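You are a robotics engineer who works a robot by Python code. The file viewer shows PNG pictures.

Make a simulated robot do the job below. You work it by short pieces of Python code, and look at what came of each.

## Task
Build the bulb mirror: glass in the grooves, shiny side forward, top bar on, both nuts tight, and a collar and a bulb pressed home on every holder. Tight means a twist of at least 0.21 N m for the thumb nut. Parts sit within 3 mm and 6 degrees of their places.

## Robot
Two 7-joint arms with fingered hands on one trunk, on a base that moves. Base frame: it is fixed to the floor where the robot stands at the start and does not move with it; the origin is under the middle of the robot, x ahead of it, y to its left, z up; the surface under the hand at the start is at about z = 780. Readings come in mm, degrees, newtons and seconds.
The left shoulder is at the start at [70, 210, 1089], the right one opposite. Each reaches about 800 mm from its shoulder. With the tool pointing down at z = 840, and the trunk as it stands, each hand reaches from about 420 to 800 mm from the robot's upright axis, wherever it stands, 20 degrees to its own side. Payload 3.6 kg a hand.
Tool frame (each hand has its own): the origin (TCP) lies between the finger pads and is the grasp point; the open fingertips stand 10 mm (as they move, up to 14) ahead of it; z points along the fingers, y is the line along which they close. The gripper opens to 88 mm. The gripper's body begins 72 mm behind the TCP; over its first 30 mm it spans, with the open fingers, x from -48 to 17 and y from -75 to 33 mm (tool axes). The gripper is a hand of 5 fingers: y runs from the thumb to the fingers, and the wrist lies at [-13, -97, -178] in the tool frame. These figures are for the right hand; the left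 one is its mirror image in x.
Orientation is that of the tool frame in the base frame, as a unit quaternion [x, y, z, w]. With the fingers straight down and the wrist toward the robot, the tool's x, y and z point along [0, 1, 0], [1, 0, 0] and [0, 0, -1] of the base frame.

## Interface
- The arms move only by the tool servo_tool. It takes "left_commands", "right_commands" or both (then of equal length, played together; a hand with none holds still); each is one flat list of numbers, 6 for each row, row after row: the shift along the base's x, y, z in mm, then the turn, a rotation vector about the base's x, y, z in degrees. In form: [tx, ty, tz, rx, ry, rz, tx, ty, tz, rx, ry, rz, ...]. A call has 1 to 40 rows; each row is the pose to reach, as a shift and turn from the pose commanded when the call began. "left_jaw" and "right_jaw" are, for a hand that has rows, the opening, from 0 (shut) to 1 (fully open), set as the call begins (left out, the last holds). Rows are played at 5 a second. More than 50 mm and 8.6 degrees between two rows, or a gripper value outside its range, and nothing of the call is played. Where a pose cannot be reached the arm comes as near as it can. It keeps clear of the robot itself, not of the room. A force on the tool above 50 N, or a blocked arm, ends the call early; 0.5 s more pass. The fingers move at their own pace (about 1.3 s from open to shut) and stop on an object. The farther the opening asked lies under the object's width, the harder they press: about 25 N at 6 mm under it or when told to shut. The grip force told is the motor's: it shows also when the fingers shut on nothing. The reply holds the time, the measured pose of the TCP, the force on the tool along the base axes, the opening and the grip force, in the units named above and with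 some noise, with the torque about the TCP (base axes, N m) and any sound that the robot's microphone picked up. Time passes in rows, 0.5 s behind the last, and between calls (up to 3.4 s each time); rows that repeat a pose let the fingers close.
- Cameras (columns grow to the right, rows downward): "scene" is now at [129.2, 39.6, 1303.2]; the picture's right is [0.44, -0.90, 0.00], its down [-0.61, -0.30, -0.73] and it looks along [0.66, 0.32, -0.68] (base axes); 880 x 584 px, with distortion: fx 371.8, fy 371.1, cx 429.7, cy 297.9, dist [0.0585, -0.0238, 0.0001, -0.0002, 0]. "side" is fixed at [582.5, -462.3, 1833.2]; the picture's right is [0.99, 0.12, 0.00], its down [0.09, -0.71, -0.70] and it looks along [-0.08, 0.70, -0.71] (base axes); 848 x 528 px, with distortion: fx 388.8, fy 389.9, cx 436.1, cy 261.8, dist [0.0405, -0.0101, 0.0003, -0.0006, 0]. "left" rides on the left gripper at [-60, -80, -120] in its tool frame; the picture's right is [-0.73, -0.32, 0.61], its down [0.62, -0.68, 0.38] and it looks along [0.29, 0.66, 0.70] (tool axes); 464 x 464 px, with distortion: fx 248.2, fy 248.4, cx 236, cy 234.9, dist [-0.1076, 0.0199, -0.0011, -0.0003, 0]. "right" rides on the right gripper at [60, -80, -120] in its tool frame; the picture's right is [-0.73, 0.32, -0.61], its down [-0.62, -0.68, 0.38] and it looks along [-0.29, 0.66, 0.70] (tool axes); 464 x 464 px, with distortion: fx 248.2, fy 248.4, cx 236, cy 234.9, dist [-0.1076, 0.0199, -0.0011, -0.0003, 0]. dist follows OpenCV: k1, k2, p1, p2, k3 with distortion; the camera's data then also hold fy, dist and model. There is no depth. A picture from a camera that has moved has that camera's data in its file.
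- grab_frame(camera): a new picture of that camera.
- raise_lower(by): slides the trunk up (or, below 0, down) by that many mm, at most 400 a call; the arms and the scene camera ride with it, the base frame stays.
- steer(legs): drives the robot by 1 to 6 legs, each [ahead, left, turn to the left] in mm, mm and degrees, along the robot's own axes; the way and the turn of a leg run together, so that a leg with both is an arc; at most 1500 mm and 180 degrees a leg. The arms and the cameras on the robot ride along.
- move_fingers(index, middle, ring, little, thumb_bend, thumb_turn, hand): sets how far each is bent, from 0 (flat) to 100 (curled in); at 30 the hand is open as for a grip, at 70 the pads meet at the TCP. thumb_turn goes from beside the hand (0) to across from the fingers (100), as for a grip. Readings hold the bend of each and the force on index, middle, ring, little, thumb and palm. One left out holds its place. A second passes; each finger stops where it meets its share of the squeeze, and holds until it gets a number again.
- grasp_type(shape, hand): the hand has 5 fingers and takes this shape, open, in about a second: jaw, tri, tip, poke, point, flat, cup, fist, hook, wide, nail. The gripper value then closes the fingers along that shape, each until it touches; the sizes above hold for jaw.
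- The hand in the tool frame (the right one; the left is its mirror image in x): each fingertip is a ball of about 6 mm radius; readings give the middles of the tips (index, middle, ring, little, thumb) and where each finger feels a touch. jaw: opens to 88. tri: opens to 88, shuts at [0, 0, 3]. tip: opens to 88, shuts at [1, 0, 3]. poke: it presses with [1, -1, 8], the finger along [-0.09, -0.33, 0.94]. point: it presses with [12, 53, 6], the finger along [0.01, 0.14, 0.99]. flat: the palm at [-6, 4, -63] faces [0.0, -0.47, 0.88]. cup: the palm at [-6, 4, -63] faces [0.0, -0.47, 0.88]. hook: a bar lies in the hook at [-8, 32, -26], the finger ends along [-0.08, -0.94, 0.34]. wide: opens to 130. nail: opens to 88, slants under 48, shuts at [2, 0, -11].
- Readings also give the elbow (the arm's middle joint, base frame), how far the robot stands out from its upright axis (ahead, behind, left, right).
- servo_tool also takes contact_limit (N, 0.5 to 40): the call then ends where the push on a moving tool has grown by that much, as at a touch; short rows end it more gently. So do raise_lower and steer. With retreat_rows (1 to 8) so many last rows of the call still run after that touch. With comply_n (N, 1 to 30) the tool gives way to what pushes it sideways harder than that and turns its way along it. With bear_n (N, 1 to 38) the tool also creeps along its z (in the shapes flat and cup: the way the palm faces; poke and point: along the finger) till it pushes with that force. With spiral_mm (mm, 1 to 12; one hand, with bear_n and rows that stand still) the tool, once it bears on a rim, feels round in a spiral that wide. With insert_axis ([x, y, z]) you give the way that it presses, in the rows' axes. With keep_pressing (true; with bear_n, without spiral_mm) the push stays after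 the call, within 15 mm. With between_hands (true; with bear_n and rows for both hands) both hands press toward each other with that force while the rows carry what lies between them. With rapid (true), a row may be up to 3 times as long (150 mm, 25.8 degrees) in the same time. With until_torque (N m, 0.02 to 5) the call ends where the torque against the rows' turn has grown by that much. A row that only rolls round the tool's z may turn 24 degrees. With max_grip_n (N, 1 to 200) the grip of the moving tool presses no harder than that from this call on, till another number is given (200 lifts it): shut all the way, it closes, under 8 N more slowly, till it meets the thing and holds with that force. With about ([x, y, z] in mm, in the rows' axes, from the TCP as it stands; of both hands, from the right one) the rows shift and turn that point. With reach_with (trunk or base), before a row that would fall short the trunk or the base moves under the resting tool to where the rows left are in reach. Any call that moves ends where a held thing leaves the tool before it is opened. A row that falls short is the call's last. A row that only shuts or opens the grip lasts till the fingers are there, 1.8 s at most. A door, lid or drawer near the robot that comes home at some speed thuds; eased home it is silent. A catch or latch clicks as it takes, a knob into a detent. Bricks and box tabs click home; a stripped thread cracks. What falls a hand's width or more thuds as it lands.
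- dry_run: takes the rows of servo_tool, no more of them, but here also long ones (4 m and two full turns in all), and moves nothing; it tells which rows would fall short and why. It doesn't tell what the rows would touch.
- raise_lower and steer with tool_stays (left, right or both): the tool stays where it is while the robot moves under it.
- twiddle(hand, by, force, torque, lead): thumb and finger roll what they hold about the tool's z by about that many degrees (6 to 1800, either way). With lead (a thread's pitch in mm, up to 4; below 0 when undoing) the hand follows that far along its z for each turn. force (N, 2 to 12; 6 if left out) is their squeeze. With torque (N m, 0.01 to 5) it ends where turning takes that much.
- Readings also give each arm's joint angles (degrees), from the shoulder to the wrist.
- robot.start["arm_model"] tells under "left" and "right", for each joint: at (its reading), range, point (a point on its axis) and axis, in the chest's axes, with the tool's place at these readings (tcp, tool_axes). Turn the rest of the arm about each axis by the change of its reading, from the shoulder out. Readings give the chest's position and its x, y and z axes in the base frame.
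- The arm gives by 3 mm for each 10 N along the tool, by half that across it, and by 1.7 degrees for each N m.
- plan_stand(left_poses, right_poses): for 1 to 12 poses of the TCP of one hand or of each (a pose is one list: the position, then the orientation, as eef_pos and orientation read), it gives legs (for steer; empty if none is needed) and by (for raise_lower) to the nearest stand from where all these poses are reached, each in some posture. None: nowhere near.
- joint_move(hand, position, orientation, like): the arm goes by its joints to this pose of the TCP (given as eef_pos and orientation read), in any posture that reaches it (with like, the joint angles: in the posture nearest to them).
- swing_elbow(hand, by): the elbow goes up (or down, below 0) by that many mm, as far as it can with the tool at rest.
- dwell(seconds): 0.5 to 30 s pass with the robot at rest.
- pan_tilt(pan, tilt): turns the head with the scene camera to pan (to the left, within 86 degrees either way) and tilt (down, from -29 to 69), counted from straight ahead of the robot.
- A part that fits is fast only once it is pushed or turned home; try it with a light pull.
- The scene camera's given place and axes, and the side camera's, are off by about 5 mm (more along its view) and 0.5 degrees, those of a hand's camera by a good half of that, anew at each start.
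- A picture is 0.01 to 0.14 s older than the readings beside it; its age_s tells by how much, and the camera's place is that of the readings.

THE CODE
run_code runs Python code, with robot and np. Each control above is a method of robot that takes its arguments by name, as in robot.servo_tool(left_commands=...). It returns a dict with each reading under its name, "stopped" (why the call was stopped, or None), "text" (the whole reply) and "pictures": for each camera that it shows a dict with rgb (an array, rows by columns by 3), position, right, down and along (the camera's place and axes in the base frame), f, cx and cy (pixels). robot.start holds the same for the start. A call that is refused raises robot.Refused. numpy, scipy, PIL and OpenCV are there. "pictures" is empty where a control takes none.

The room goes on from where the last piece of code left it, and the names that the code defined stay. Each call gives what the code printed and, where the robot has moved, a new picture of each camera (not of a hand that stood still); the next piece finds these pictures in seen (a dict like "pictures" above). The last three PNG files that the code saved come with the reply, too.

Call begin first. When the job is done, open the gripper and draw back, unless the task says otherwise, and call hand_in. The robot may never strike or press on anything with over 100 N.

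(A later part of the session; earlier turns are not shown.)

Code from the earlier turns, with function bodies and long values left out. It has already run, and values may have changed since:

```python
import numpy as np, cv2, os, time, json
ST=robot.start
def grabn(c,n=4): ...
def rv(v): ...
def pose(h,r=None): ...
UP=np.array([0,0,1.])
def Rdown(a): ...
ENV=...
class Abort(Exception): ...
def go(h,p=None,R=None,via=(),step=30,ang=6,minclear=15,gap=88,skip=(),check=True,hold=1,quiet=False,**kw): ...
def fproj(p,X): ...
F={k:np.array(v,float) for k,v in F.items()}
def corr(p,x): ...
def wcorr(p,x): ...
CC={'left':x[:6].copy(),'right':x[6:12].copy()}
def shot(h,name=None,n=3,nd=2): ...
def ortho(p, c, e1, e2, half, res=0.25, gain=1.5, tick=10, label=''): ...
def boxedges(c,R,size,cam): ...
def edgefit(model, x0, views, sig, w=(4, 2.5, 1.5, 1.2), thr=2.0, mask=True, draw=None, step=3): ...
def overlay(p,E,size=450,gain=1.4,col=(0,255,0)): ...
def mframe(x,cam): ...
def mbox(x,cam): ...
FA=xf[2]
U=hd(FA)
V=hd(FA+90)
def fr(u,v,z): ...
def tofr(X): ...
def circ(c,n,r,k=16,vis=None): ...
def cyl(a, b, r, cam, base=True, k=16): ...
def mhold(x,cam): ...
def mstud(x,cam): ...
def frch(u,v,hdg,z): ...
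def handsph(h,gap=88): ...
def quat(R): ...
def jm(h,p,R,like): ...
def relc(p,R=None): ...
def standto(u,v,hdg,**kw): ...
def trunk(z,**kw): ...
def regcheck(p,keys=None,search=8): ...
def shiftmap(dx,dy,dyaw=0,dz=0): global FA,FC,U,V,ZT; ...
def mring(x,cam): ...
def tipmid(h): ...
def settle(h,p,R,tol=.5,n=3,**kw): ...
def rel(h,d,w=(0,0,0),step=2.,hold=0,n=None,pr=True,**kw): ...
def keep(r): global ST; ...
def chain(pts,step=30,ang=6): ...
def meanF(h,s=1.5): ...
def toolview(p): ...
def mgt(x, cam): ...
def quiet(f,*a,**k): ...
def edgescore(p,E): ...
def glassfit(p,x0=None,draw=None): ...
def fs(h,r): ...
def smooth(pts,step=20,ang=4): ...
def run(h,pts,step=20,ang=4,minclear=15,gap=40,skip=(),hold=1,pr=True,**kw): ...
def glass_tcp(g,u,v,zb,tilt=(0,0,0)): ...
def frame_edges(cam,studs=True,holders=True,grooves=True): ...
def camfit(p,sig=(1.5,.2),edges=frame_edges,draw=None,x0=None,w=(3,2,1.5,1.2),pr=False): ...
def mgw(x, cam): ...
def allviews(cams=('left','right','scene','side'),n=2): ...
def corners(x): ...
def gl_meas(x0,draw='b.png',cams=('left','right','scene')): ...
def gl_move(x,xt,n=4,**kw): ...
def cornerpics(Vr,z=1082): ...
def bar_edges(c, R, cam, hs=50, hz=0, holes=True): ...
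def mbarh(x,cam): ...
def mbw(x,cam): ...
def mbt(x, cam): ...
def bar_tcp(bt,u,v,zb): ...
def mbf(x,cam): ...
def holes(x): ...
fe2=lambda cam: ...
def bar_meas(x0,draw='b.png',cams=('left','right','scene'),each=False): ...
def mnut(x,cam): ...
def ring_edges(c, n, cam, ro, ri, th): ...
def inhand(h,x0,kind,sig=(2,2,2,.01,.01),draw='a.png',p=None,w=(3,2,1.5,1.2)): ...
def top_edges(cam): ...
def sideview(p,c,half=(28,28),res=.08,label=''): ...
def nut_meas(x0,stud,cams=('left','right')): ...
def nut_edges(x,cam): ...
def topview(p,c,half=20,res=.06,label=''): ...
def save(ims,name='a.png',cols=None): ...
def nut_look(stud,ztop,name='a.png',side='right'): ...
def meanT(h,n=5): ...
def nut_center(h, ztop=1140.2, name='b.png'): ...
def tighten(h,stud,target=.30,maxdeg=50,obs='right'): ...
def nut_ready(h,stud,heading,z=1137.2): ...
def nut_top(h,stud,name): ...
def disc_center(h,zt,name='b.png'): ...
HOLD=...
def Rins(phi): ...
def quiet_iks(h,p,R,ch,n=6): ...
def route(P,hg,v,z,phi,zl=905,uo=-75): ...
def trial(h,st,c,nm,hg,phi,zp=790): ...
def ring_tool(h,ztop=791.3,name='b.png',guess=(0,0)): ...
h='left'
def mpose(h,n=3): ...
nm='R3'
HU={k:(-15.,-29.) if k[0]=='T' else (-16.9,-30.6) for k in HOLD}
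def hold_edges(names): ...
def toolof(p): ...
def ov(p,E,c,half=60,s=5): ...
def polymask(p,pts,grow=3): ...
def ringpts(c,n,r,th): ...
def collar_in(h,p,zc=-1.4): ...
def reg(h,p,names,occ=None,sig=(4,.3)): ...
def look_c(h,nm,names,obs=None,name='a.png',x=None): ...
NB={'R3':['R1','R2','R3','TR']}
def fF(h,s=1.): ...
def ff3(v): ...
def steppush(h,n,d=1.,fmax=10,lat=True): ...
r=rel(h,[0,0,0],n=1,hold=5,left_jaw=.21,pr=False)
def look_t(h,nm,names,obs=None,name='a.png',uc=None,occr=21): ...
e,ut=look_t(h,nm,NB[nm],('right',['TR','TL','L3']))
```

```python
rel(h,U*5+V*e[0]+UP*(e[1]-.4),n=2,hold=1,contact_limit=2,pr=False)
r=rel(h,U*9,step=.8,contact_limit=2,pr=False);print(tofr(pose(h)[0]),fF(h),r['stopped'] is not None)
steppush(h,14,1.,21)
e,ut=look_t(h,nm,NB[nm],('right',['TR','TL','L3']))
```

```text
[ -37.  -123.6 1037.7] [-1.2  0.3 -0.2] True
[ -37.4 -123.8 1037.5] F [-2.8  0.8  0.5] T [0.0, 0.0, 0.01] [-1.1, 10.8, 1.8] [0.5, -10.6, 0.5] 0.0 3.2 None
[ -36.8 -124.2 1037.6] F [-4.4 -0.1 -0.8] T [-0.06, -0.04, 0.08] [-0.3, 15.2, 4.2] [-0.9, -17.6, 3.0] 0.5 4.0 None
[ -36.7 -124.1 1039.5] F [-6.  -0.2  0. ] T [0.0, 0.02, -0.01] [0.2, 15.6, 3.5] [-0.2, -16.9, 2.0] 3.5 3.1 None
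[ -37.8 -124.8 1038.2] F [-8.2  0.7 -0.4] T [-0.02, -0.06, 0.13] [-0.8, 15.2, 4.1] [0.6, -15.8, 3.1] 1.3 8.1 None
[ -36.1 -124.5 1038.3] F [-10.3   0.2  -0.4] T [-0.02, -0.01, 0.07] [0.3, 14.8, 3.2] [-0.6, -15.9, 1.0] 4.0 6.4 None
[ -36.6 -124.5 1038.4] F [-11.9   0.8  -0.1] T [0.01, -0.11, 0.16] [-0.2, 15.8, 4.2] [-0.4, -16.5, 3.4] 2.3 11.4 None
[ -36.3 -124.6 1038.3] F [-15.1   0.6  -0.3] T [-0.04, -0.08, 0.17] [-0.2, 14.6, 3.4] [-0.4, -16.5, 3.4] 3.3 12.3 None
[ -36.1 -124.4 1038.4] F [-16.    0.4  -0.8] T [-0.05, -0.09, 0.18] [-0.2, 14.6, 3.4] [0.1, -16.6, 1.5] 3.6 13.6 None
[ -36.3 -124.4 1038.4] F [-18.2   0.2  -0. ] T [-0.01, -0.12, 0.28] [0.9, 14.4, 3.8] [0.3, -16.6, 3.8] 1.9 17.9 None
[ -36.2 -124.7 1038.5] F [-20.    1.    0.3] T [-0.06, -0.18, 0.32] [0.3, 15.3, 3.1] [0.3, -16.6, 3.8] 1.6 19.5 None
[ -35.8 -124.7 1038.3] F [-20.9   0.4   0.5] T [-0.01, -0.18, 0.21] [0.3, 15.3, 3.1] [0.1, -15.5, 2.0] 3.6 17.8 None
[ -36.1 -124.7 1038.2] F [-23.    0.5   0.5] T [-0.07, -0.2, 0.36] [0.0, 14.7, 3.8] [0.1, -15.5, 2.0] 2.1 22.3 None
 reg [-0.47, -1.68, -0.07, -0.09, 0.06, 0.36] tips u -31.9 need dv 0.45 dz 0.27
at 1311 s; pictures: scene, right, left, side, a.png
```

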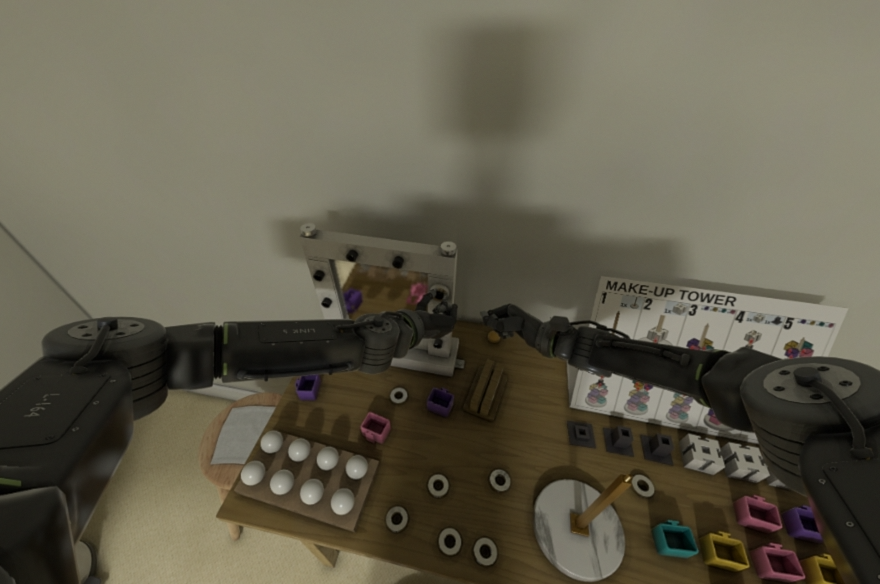

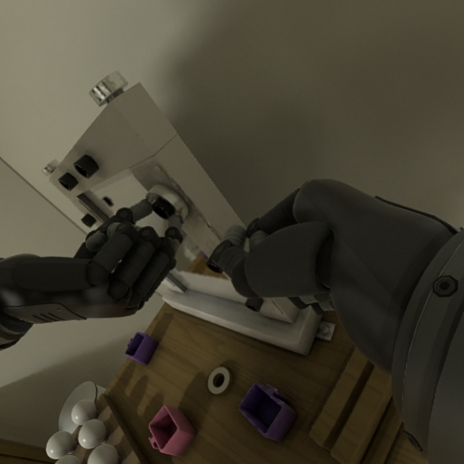

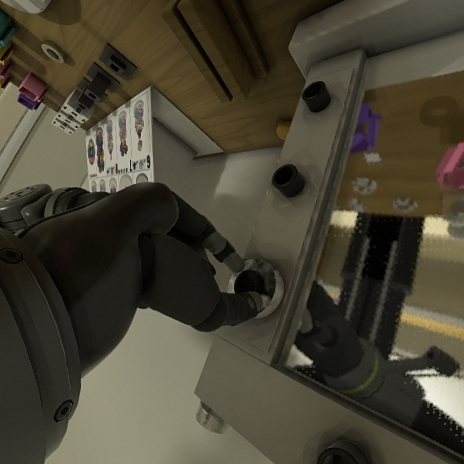

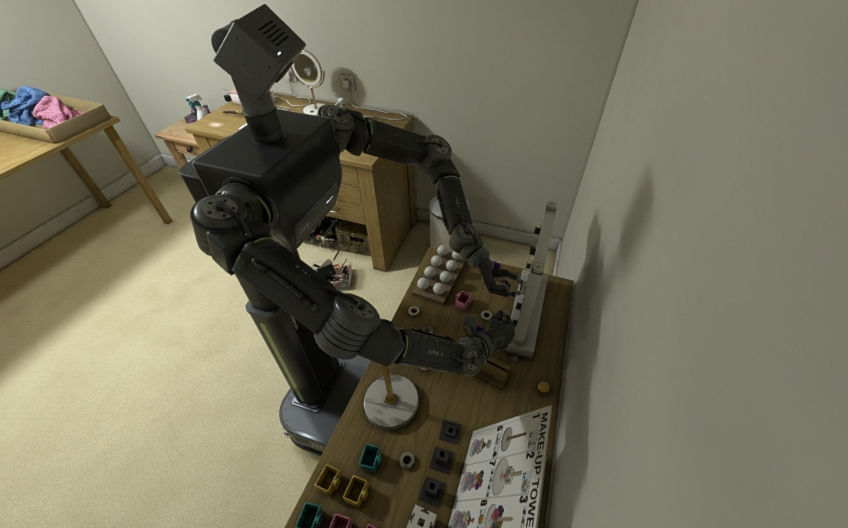

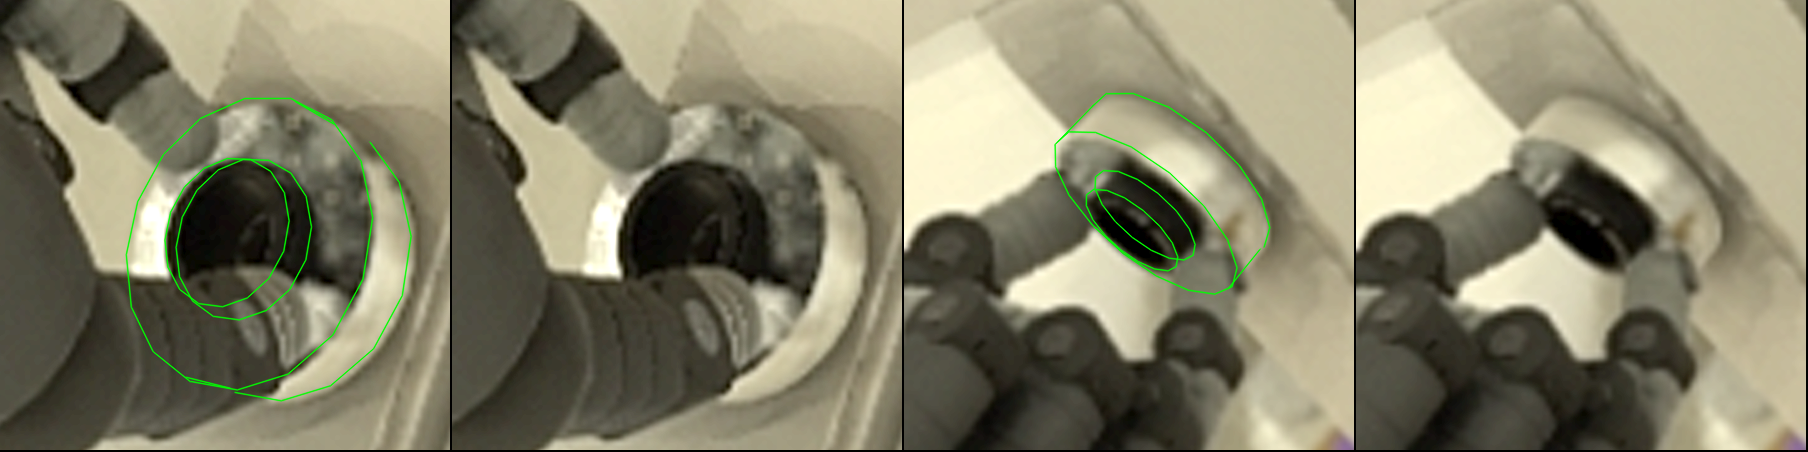

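```python
rel(h,-U*18,step=2,hold=1,pr=False);print(tofr(pose(h)[0]),fF(h))
r=rel(h,[0,0,0],n=1,hold=4,left_jaw=.55,pr=False)
e,ut=look_t(h,nm,NB[nm],('right',['TR','TL','L3']),'b.png')
rel(h,U*(-25-ut)+V*e[0]+UP*e[1],step=3,hold=1,contact_limit=2,pr=False)
r=rel(h,[0,0,0],n=1,hold=6,left_jaw=0,max_grip_n=9,pr=False);fs(h,r);print(tofr(pose(h)[0]),fF(h))
for i in range(6):
    r=rel(h,-U*1,n=1,hold=2,pr=False);f=ff3(r.get(h+'_mean force'));t=r[h+'_fingertips']
    print(tofr(pose(h)[0]).round(1),'F',f,t[0],t[4],r[h+'_finger forces'][0],r[h+'_finger forces'][4],r['stopped'])
    if f[0]>2.5: break
e,ut=look_t(h,nm,NB[nm],('right',['TR','TL','L3']))
```

```text
[ -43.4 -124.2 1038.8] [ 0.1  0.1 -0. ]
 reg [-0.75, -2.16, -0.01, -0.17, -0.01, 0.69] tips u -38.4 need dv -0.49 dz 0.63
1320.2 tips [[0.1, 21.5, 3.2], [6.4, -1.7, -48.1], [0.2, -23.2, 2.1]] ff [8.5, 0.0, 0.0, 0.0, 8.4, 0.0] gf 9.1 [56.0, 100.0, 100.0, 100.0, 55.0, 100.0] tip
[ -30.1 -125.2 1039. ] [ 0.1 -0.1  0. ]
[ -30.9 -125.3 1039.2] F [-0.1  0.3 -0.1] [0.1, 21.5, 3.2] [0.2, -23.2, 2.1] 8.5 8.6 None
[ -30.8 -123.6 1040.3] F [ 0.1  0.  -0. ] [0.1, 21.5, 3.2] [0.2, -23.2, 2.1] 8.5 8.5 None
[ -32.4 -125.3 1040.3] F [ 0.3 -0.   0.1] [0.1, 21.5, 3.2] [0.2, -23.2, 2.1] 8.5 8.4 None
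[ -33.7 -124.9 1039.2] F [ 0.5 -0.1  0.8] [0.1, 21.5, 3.2] [0.2, -23.2, 2.1] 8.5 8.6 None
[ -33.9 -124.8 1038.8] F [-0.1 -0.   0.3] [0.1, 21.5, 3.2] [0.2, -23.2, 2.1] 8.6 8.6 None
[ -34.5 -125.3 1040.5] F [ 0.2 -0.   0.2] [0.1, 21.5, 3.2] [0.8, -23.2, 3.0] 8.2 8.1 None
 reg [-0.86, -0.01, -0.84, -0.1, -0.09, 0.26] tips u -30.5 need dv 0.35 dz -0.74
at 1326 s; pictures: scene, right, left, side, b.png, a.png
```

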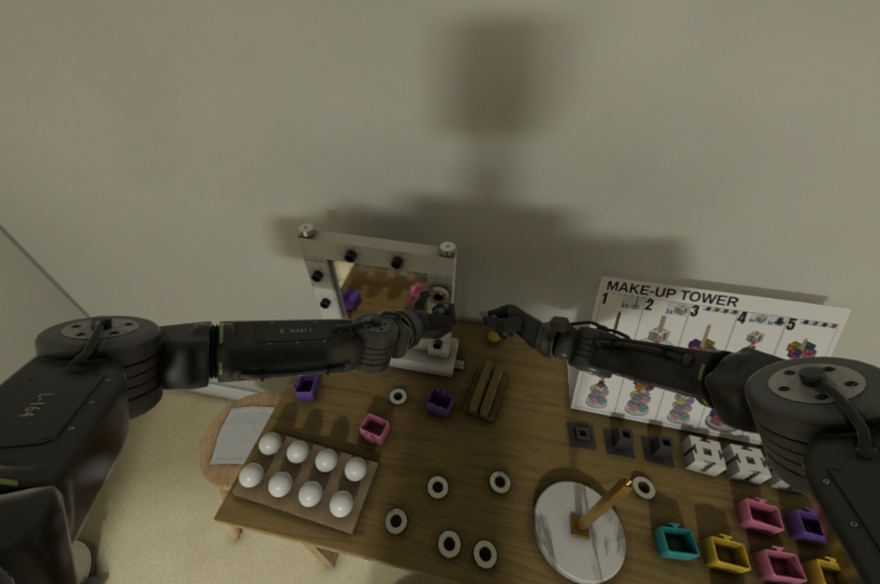

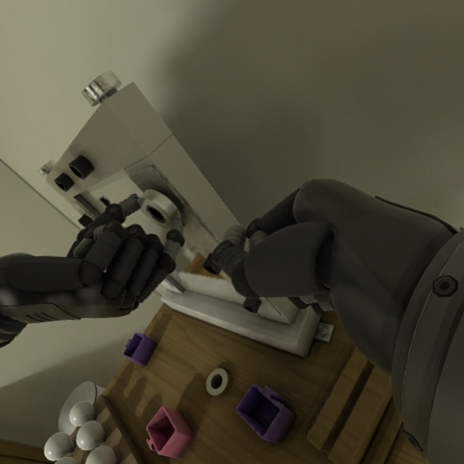

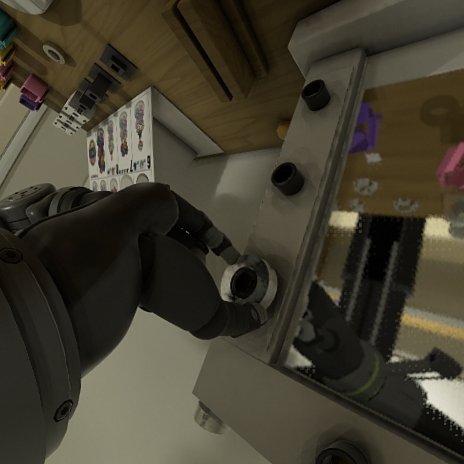

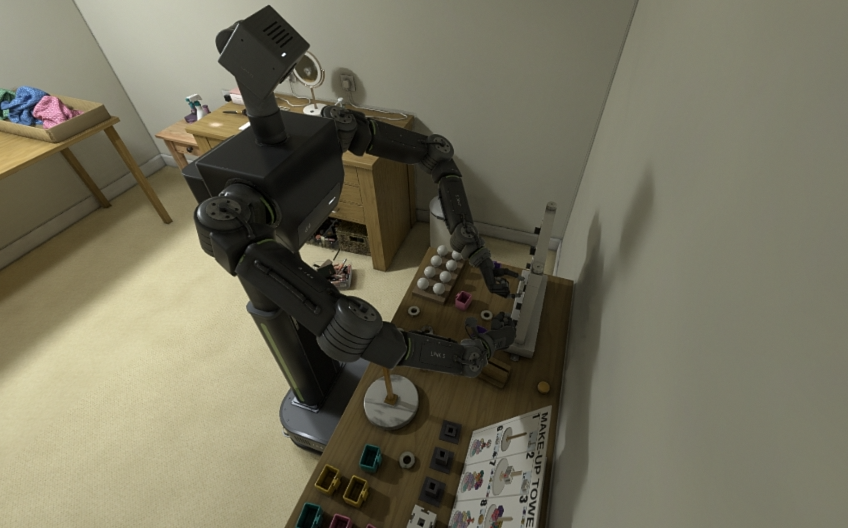

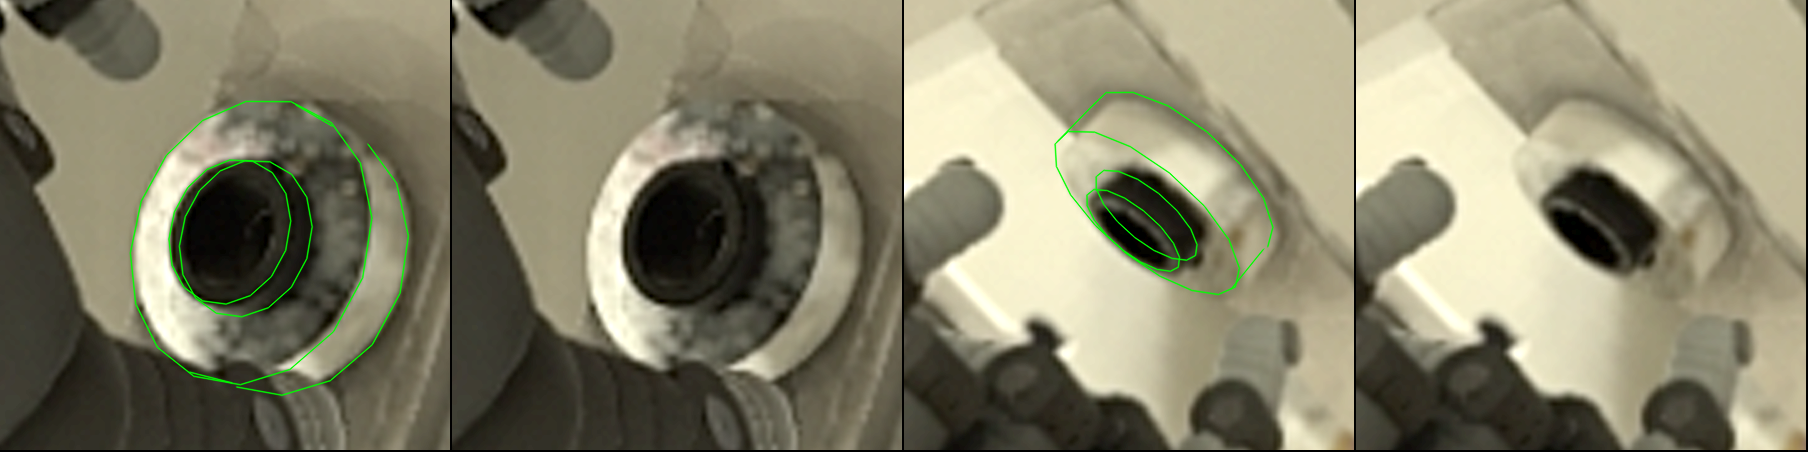

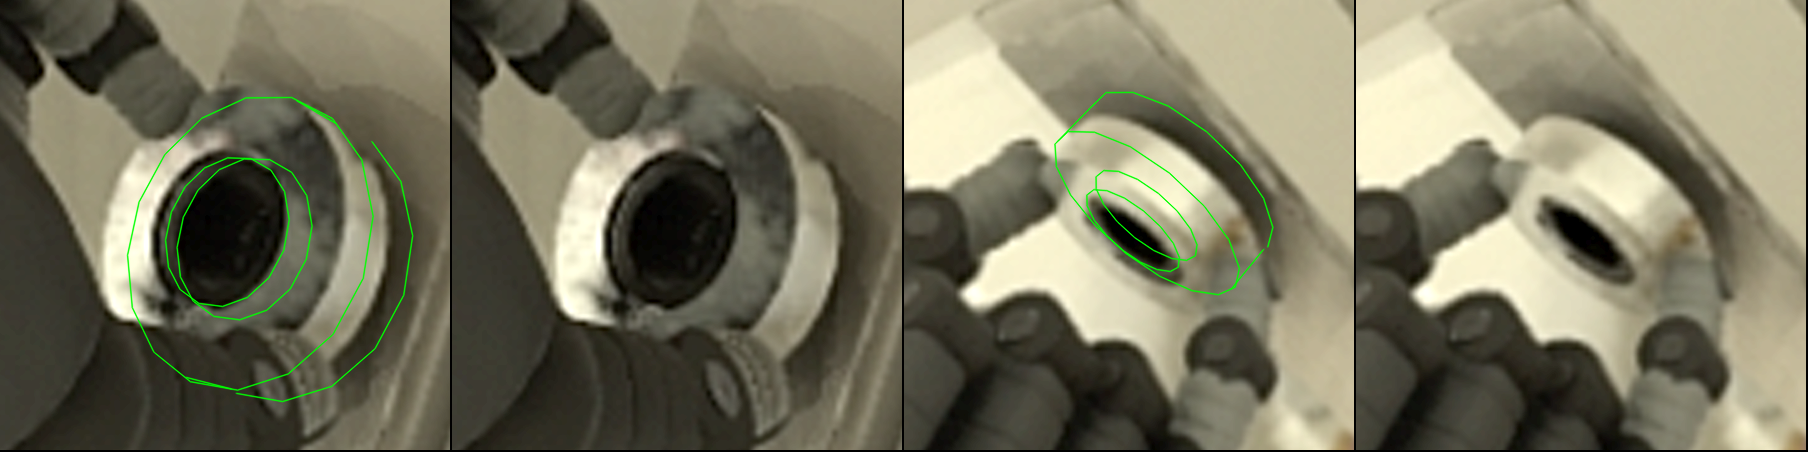

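```python
r=rel(h,U*10,step=.8,contact_limit=2.5,pr=False);print(tofr(pose(h)[0]),fF(h))
rel(h,-U*1.5,n=1,hold=1,pr=False)
r=rel(h,[0,0,0],n=1,hold=4,left_jaw=.55,pr=False)
r=rel(h,-U*15,step=4,hold=1,pr=False)
r=rel(h,[0,0,0],n=1,hold=5,left_jaw=.22,pr=False)
keep(robot.move_fingers(little=100,hand=h));fs(h,ST)
e,ut=look_t(h,nm,NB[nm],None,'b.png')
rel(h,U*(-37-ut)+V*e[0]+UP*(e[1]-.4),n=2,hold=1,contact_limit=2,pr=False)
r=rel(h,U*9,step=.8,contact_limit=2,pr=False);print(tofr(pose(h)[0]),fF(h),r['stopped'] is not None)
steppush(h,14,2.,33)
e,ut=look_t(h,nm,NB[nm],('right',['TR','TL','L3']))
```

```text
[ -30.1 -124.6 1039.2] [-1.2 -0.1 -0.4]
1336.3 tips [[0.4, 15.3, 3.0], [7.3, -3.1, -40.1], [-0.1, -16.3, 3.4]] ff [0.0, 0.1, 0.0, 0.1, 0.1, 0.0] gf 0.1 [61.0, 93.0, 95.0, 99.0, 62.0, 100.0] fingers
 reg [1.35, -1.05, 0.16, -0.14, -0.25, -0.06] tips u -40.2 need dv 0.24 dz -0.65
[ -37.6 -123.5 1038.3] [-0.9 -0.1 -0.1] True
[ -37.5 -123.5 1038.1] F [-3.5 -0.1  1. ] T [-0.04, -0.01, 0.05] [0.4, 15.3, 3.0] [-0.1, -16.3, 3.4] 1.3 2.7 None
[ -37.4 -123.7 1038.1] F [-6.5  1.2 -0.4] T [-0.05, -0.02, 0.04] [0.4, 15.3, 3.0] [-0.1, -16.3, 3.4] 2.0 5.0 None
[ -37.3 -123.8 1038.1] F [-9.8  1.  -0.2] T [0.0, -0.07, 0.06] [0.4, 15.3, 3.0] [-0.1, -16.3, 3.4] 3.5 7.7 None
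[ -37.2 -123.8 1038. ] F [-15.2   1.1  -0. ] T [0.02, -0.09, 0.15] [0.4, 15.3, 3.0] [0.1, -16.8, 3.0] 5.3 11.6 None
[ -37.2 -123.7 1038. ] F [-20.   1.  -0.] T [-0.05, -0.09, 0.15] [0.4, 15.3, 3.0] [0.1, -16.8, 3.0] 6.9 14.0 None
[ -37.2 -123.9 1037.9] F [-22.6   1.4   0.1] T [-0.04, -0.09, 0.21] [0.4, 15.3, 3.0] [0.1, -16.8, 3.0] 7.5 15.7 None
[ -37.1 -123.8 1038. ] F [-27.4   1.6  -0.2] T [-0.07, -0.09, 0.19] [0.4, 15.3, 3.0] [0.1, -16.8, 3.0] 9.6 18.4 None
[ -37.  -124.5 1038.3] F [-30.6   1.8  -0.5] T [-0.03, -0.17, 0.23] [0.4, 15.3, 3.0] [0.1, -16.8, 3.0] 9.8 21.6 None
[ -36.9 -124.5 1038.4] F [-33.3   2.4   0.6] T [0.01, -0.1, 0.26] [0.4, 15.3, 3.0] [0.1, -16.8, 3.0] 11.2 22.3 None
 reg [-0.74, -3.17, 0.17, -0.02, 0.09, 1.0] tips u -32.1 need dv 0.23 dz 0.36
at 1347 s; pictures: scene, right, left, side, b.png, a.png
```

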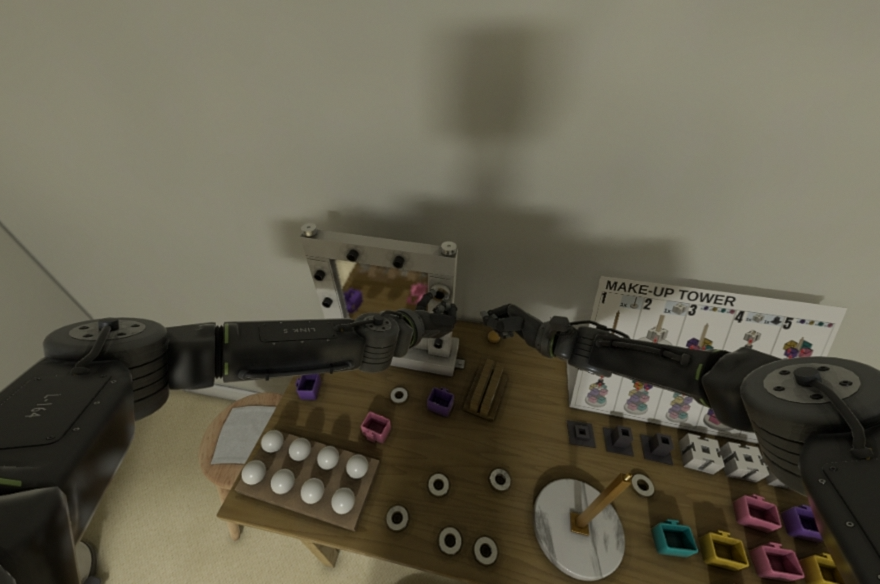

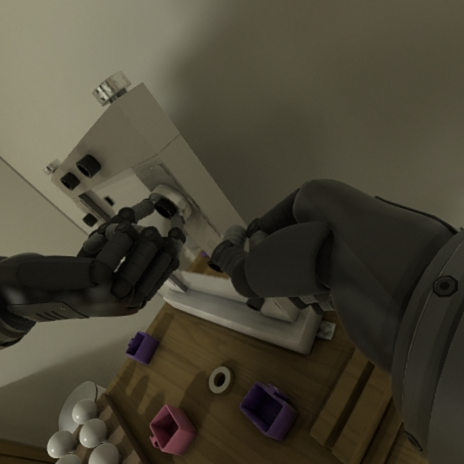

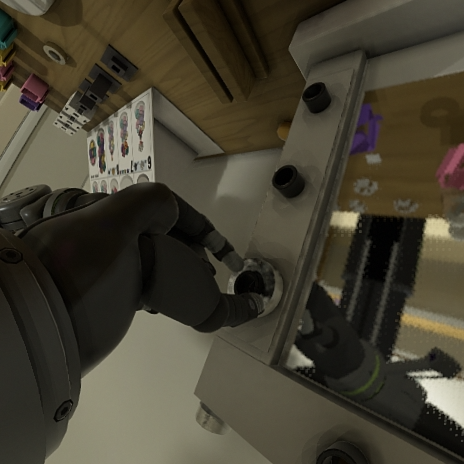

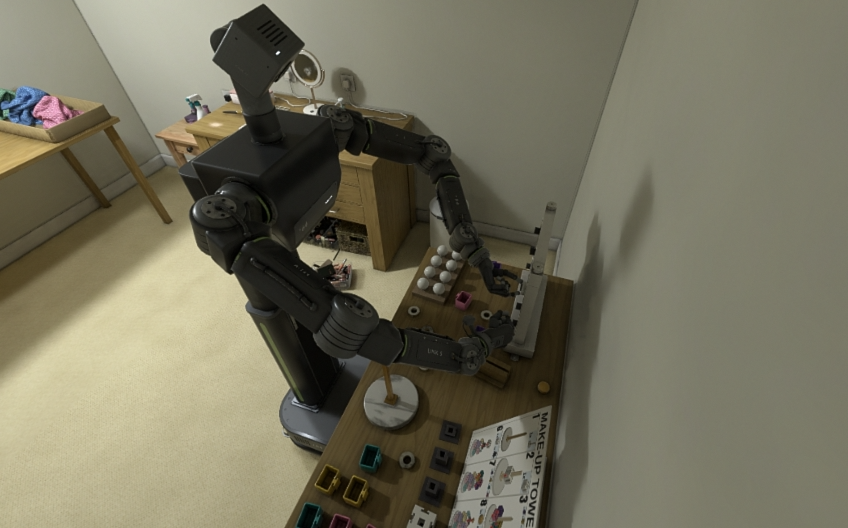

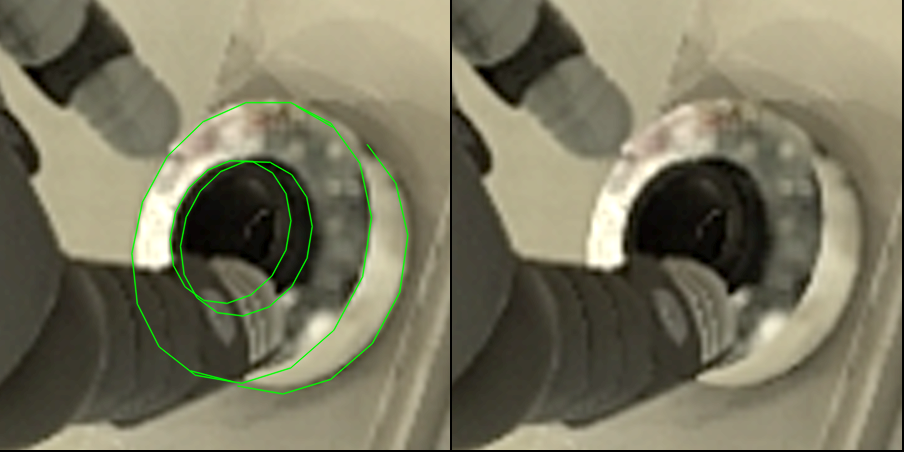

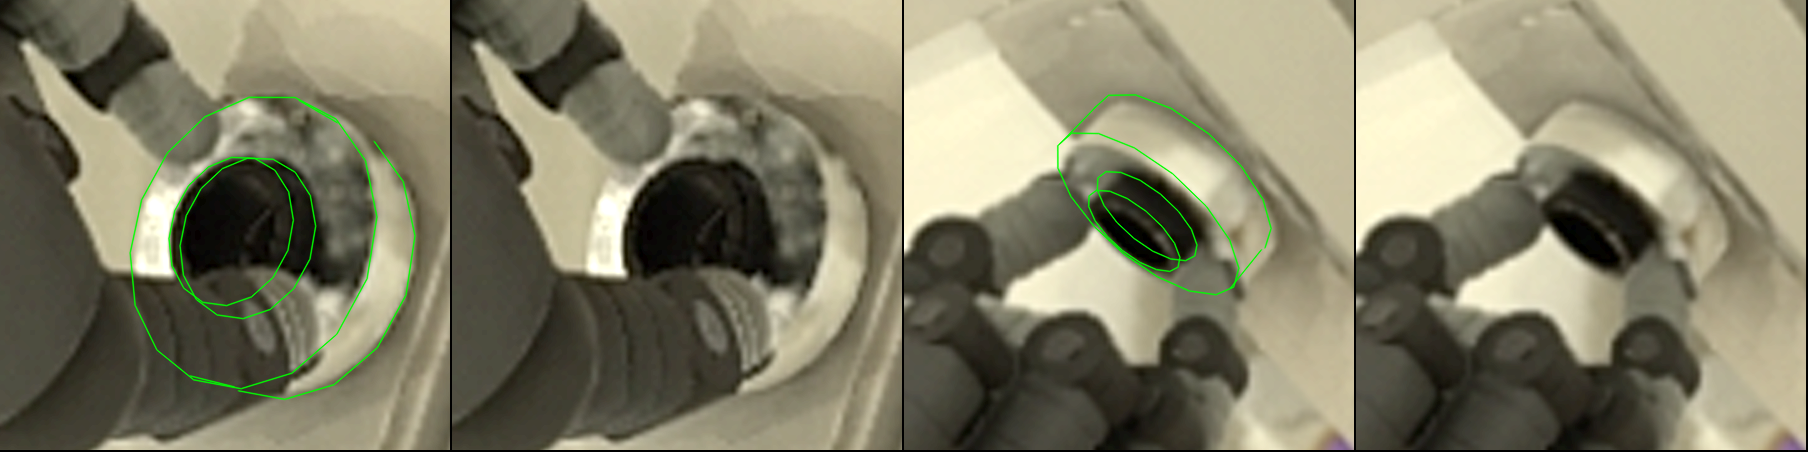

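```python
rel(h,-U*24,step=2,hold=1,pr=False);print(tofr(pose(h)[0]),fF(h))
keep(robot.grasp_type(shape='tip',hand=h))
r=rel(h,[0,0,0],n=1,hold=4,left_jaw=.55,pr=False);fs(h,r)
e,ut=look_t(h,nm,NB[nm],None,'b.png')
rel(h,U*(-24.5-ut)+V*e[0]+UP*e[1],step=3,hold=1,contact_limit=2,pr=False)
r=rel(h,[0,0,0],n=1,hold=6,left_jaw=0,max_grip_n=9,pr=False);fs(h,r);print(tofr(pose(h)[0]),fF(h))
r=rel(h,-U*5,step=.7,hold=2,contact_limit=2.5,pr=False);print('pull',tofr(pose(h)[0]),fF(h),r['stopped'])
r=rel(h,U*10,step=.8,contact_limit=4,pr=False);print('seat',tofr(pose(h)[0]),fF(h))
rel(h,-U*1.5,n=1,hold=1,pr=False)
r=rel(h,[0,0,0],n=1,hold=4,left_jaw=.58,pr=False)
r=rel(h,-U*25,step=4,hold=1,pr=False)
e,ut=look_t(h,nm,NB[nm],('right',['TR','TL','L3']))
```

```text
[ -40.6 -123.8 1037.8] [-0.1  0.3 -0.2]
1353.6 tips [[0.0, 30.0, 3.6], [7.3, -3.1, -40.1], [0.6, -31.3, 2.4]] ff [0.0, 0.0, 0.0, 0.0, 0.1, 0.0] gf 0.1 [48.0, 93.0, 95.0, 96.0, 48.0, 100.0] tip
 reg [1.53, -0.18, 0.27, -0.04, 0.03, 0.08] tips u -34.2 need dv -0.05 dz 0.22
1357.2 tips [[-0.3, 21.5, 3.2], [6.8, -1.7, -49.0], [0.1, -23.3, 2.1]] ff [8.4, 0.1, 0.0, 0.0, 8.4, 0.1] gf 8.4 [56.0, 100.0, 100.0, 100.0, 55.0, 100.0] tip
[ -29.9 -125.6 1039. ] [-0.1 -0.1 -0.1]
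pull [ -33.6 -126.2 1039.4] [ 0.1 -0.   1.4] None
seat [ -27.1 -124.1 1039.6] [-1.6 -0.3 -0.1]
 reg [1.97, -0.37, -0.18, -0.03, -0.07, -0.06] tips u -49.6 need dv 0.67 dz -1.47
at 1370 s; pictures: scene, right, left, side, b.png, a.png
```

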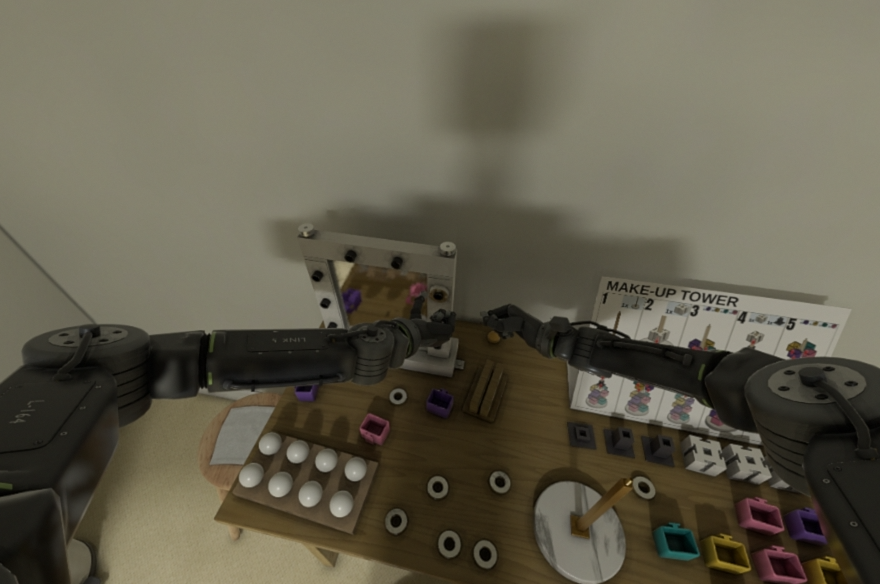

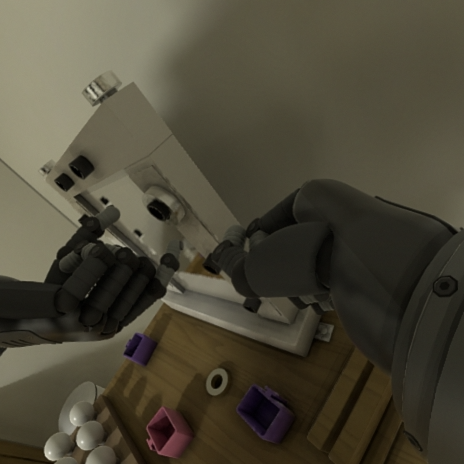

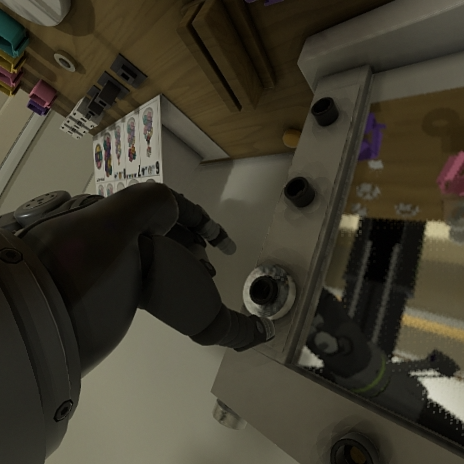

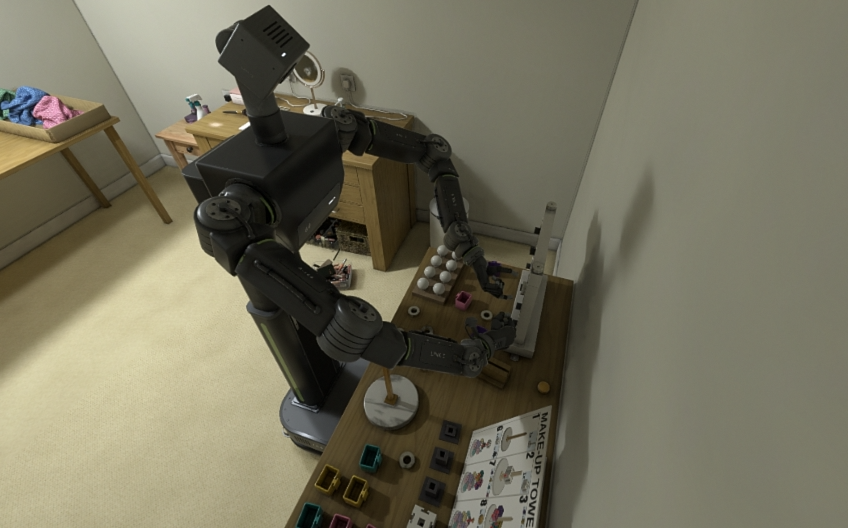

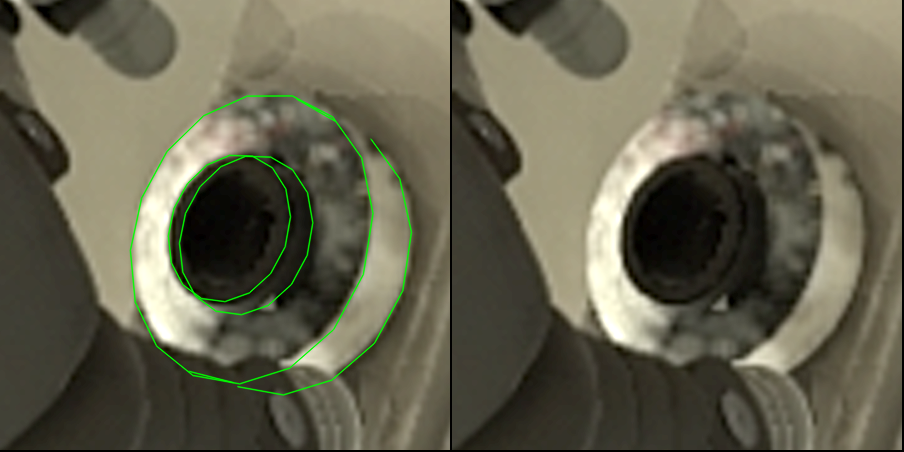

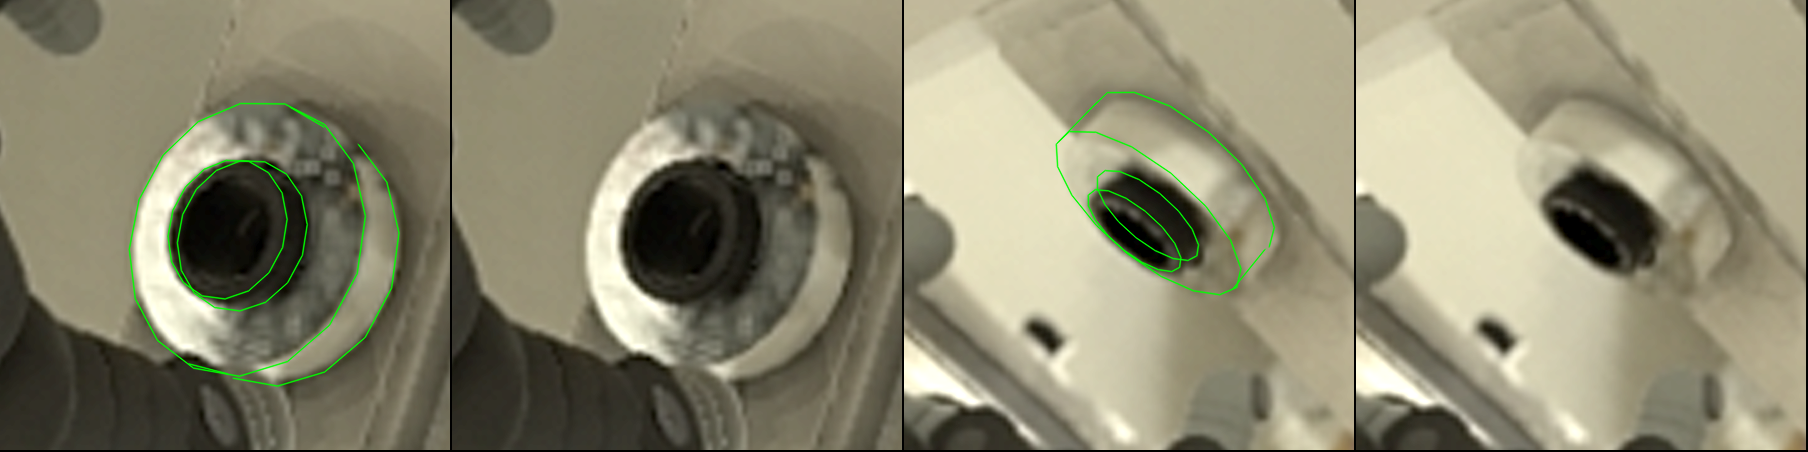

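```python
DONE={'R3':'c'}
def addenv(name,pts): ENV[name]=np.vstack([ENV[name],pts]) if name in ENV else np.array(pts)
addenv('hold',ringpts(fr(-26.9,*HOLD['R3']),-U,19,10))
def collar_pick(h,c,hg,via=()):
    P=F[c]*[1,1,0];Rd=Rdown(FA+hg);sx=1 if h=='left' else -1
    run(h,list(via)+[(P+UP*905,Rd),(P+UP*812,Rd)],step=28,ang=6,gap=52,minclear=10,**{h+'_jaw':.6})
    o=ring_tool(h,790.8,name=None)
    if o['m']<.45 or np.hypot(*o['X'][:2])>7: ring_tool(h);raise Abort('ring not sure')
    p0,R0=pose(h);e=R0@[o['X'][0],o['X'][1]+.7,0]
    rel(h,e+[0,0,795-p0[2]],step=4,hold=1,contact_limit=3,pr=False)
    r=rel(h,[0,0,-9],step=.7,contact_limit=1.5,pr=False);p0,R0=pose(h);print('  touch z %.1f'%p0[2],r['stopped'] is not None)
    if not r['stopped'] or p0[2]>792.5: raise Abort('odd touch')
    o=ring_tool(h,p0[2]+1.2,name=None);e=np.r_[o['X'][0],o['X'][1]+.8,0]
    if o['m']<.35 or np.linalg.norm(e)>3: e*=0
    rel(h,R0@(e+[0,0,-1.6]),n=1,hold=1,pr=False)
    r=rel(h,[0,0,0],n=1,hold=7,max_grip_n=9,pr=False,**{h+'_jaw':0})
    r=rel(h,[0,0,40],step=5,hold=2,pr=False);fs(h,r)
    if not 28<r[h+'_finger_gap']<36: raise Abort('gap')
    p=grabn(h,3);x=collar_in(h,p,-2);q=toolview(p);print('  in hand',x.round(2))
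    save([ov(q,ring_edges(x[:3],rv([x[3],x[4],0])@[0,0,-1.],q['position'],19.15,10.55,10),x[:3],45,5),ov(q,[],x[:3],45,5)],'c.png')
    return P
Ri=Rins(-50)
go('left',fr(-110,-110,1030),Ri,quiet=True,gap=52)
p0,R0=pose('right');run('right',[(fr(-90,-260,1080),R0),(fr(-100,-400,1170),R0)],gap=0)
P=collar_pick('left','c7',-50,via=[(fr(-150,-60,950),Ri)])
```

```text
sim err 0 margin 23 [('postR', 62), ('hold', 67), ('bar', 92)] q [  95.   57. -122.   85.   14.   37.  149.] elb [ 250. -219. 1349.]
  err 1.4
t=1375 stop=None
 R p=[ 600.2   -5.3 1168.8] y=[0.998, 0.018, -0.066] z=[-0.037, 0.952, -0.305] F=[0.9, 0.8, -0.4] T=[0.0, -0.01, -0.01] gap=0.0 gf=0.0 ff=[0.0, 0.0, 0.1, 0.0, 0.1, 0.1]
    q=[101, 55, -130, 86, 23, 38, 143] elb=[254, -213, 1364]
  sim err 0 margin 34 [('table', 23), ('boxes', 26), ('fbase', 35)] q [ 41.  31. -71.  57.  87. -30. -44.] elb [ 408.  562. 1143.]
  err 3.3
t=1382 stop=None
 L p=[653.7 334.8 809. ] y=[0.464, -0.886, -0.003] z=[-0.006, 0.001, -1.0] F=[-0.2, 0.2, -0.1] T=[-0.01, 0.01, -0.02] gap=52.1 gf=0.1 ff=[0.0, 0.0, 0.0, 0.0, 0.0, 0.0]
    q=[46, 31, -82, 55, 98, -25, -47] elb=[418, 561, 1159]
  ring in tool [ 2.  -2.2 18.2] r 19.1 10.6 q 0.62 m 0.72
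  touch z 790.0 True
  ring in tool [-0.4 -0.8 -1.2] r 18.5 10.5 q 0.53 m 0.61
1391.0 tips [[-0.1, 20.9, 3.3], [7.2, -2.6, -49.3], [-0.3, -23.4, 2.5]] ff [8.3, 0.0, 0.0, 0.1, 8.2, 0.0] gf 8.6 [56.0, 100.0, 100.0, 100.0, 55.0, 100.0] tip
  in hand [-0.1 -2.  -2.   1.9 -0.3]
at 1391 s; pictures: scene, right, left, side, c.png
```

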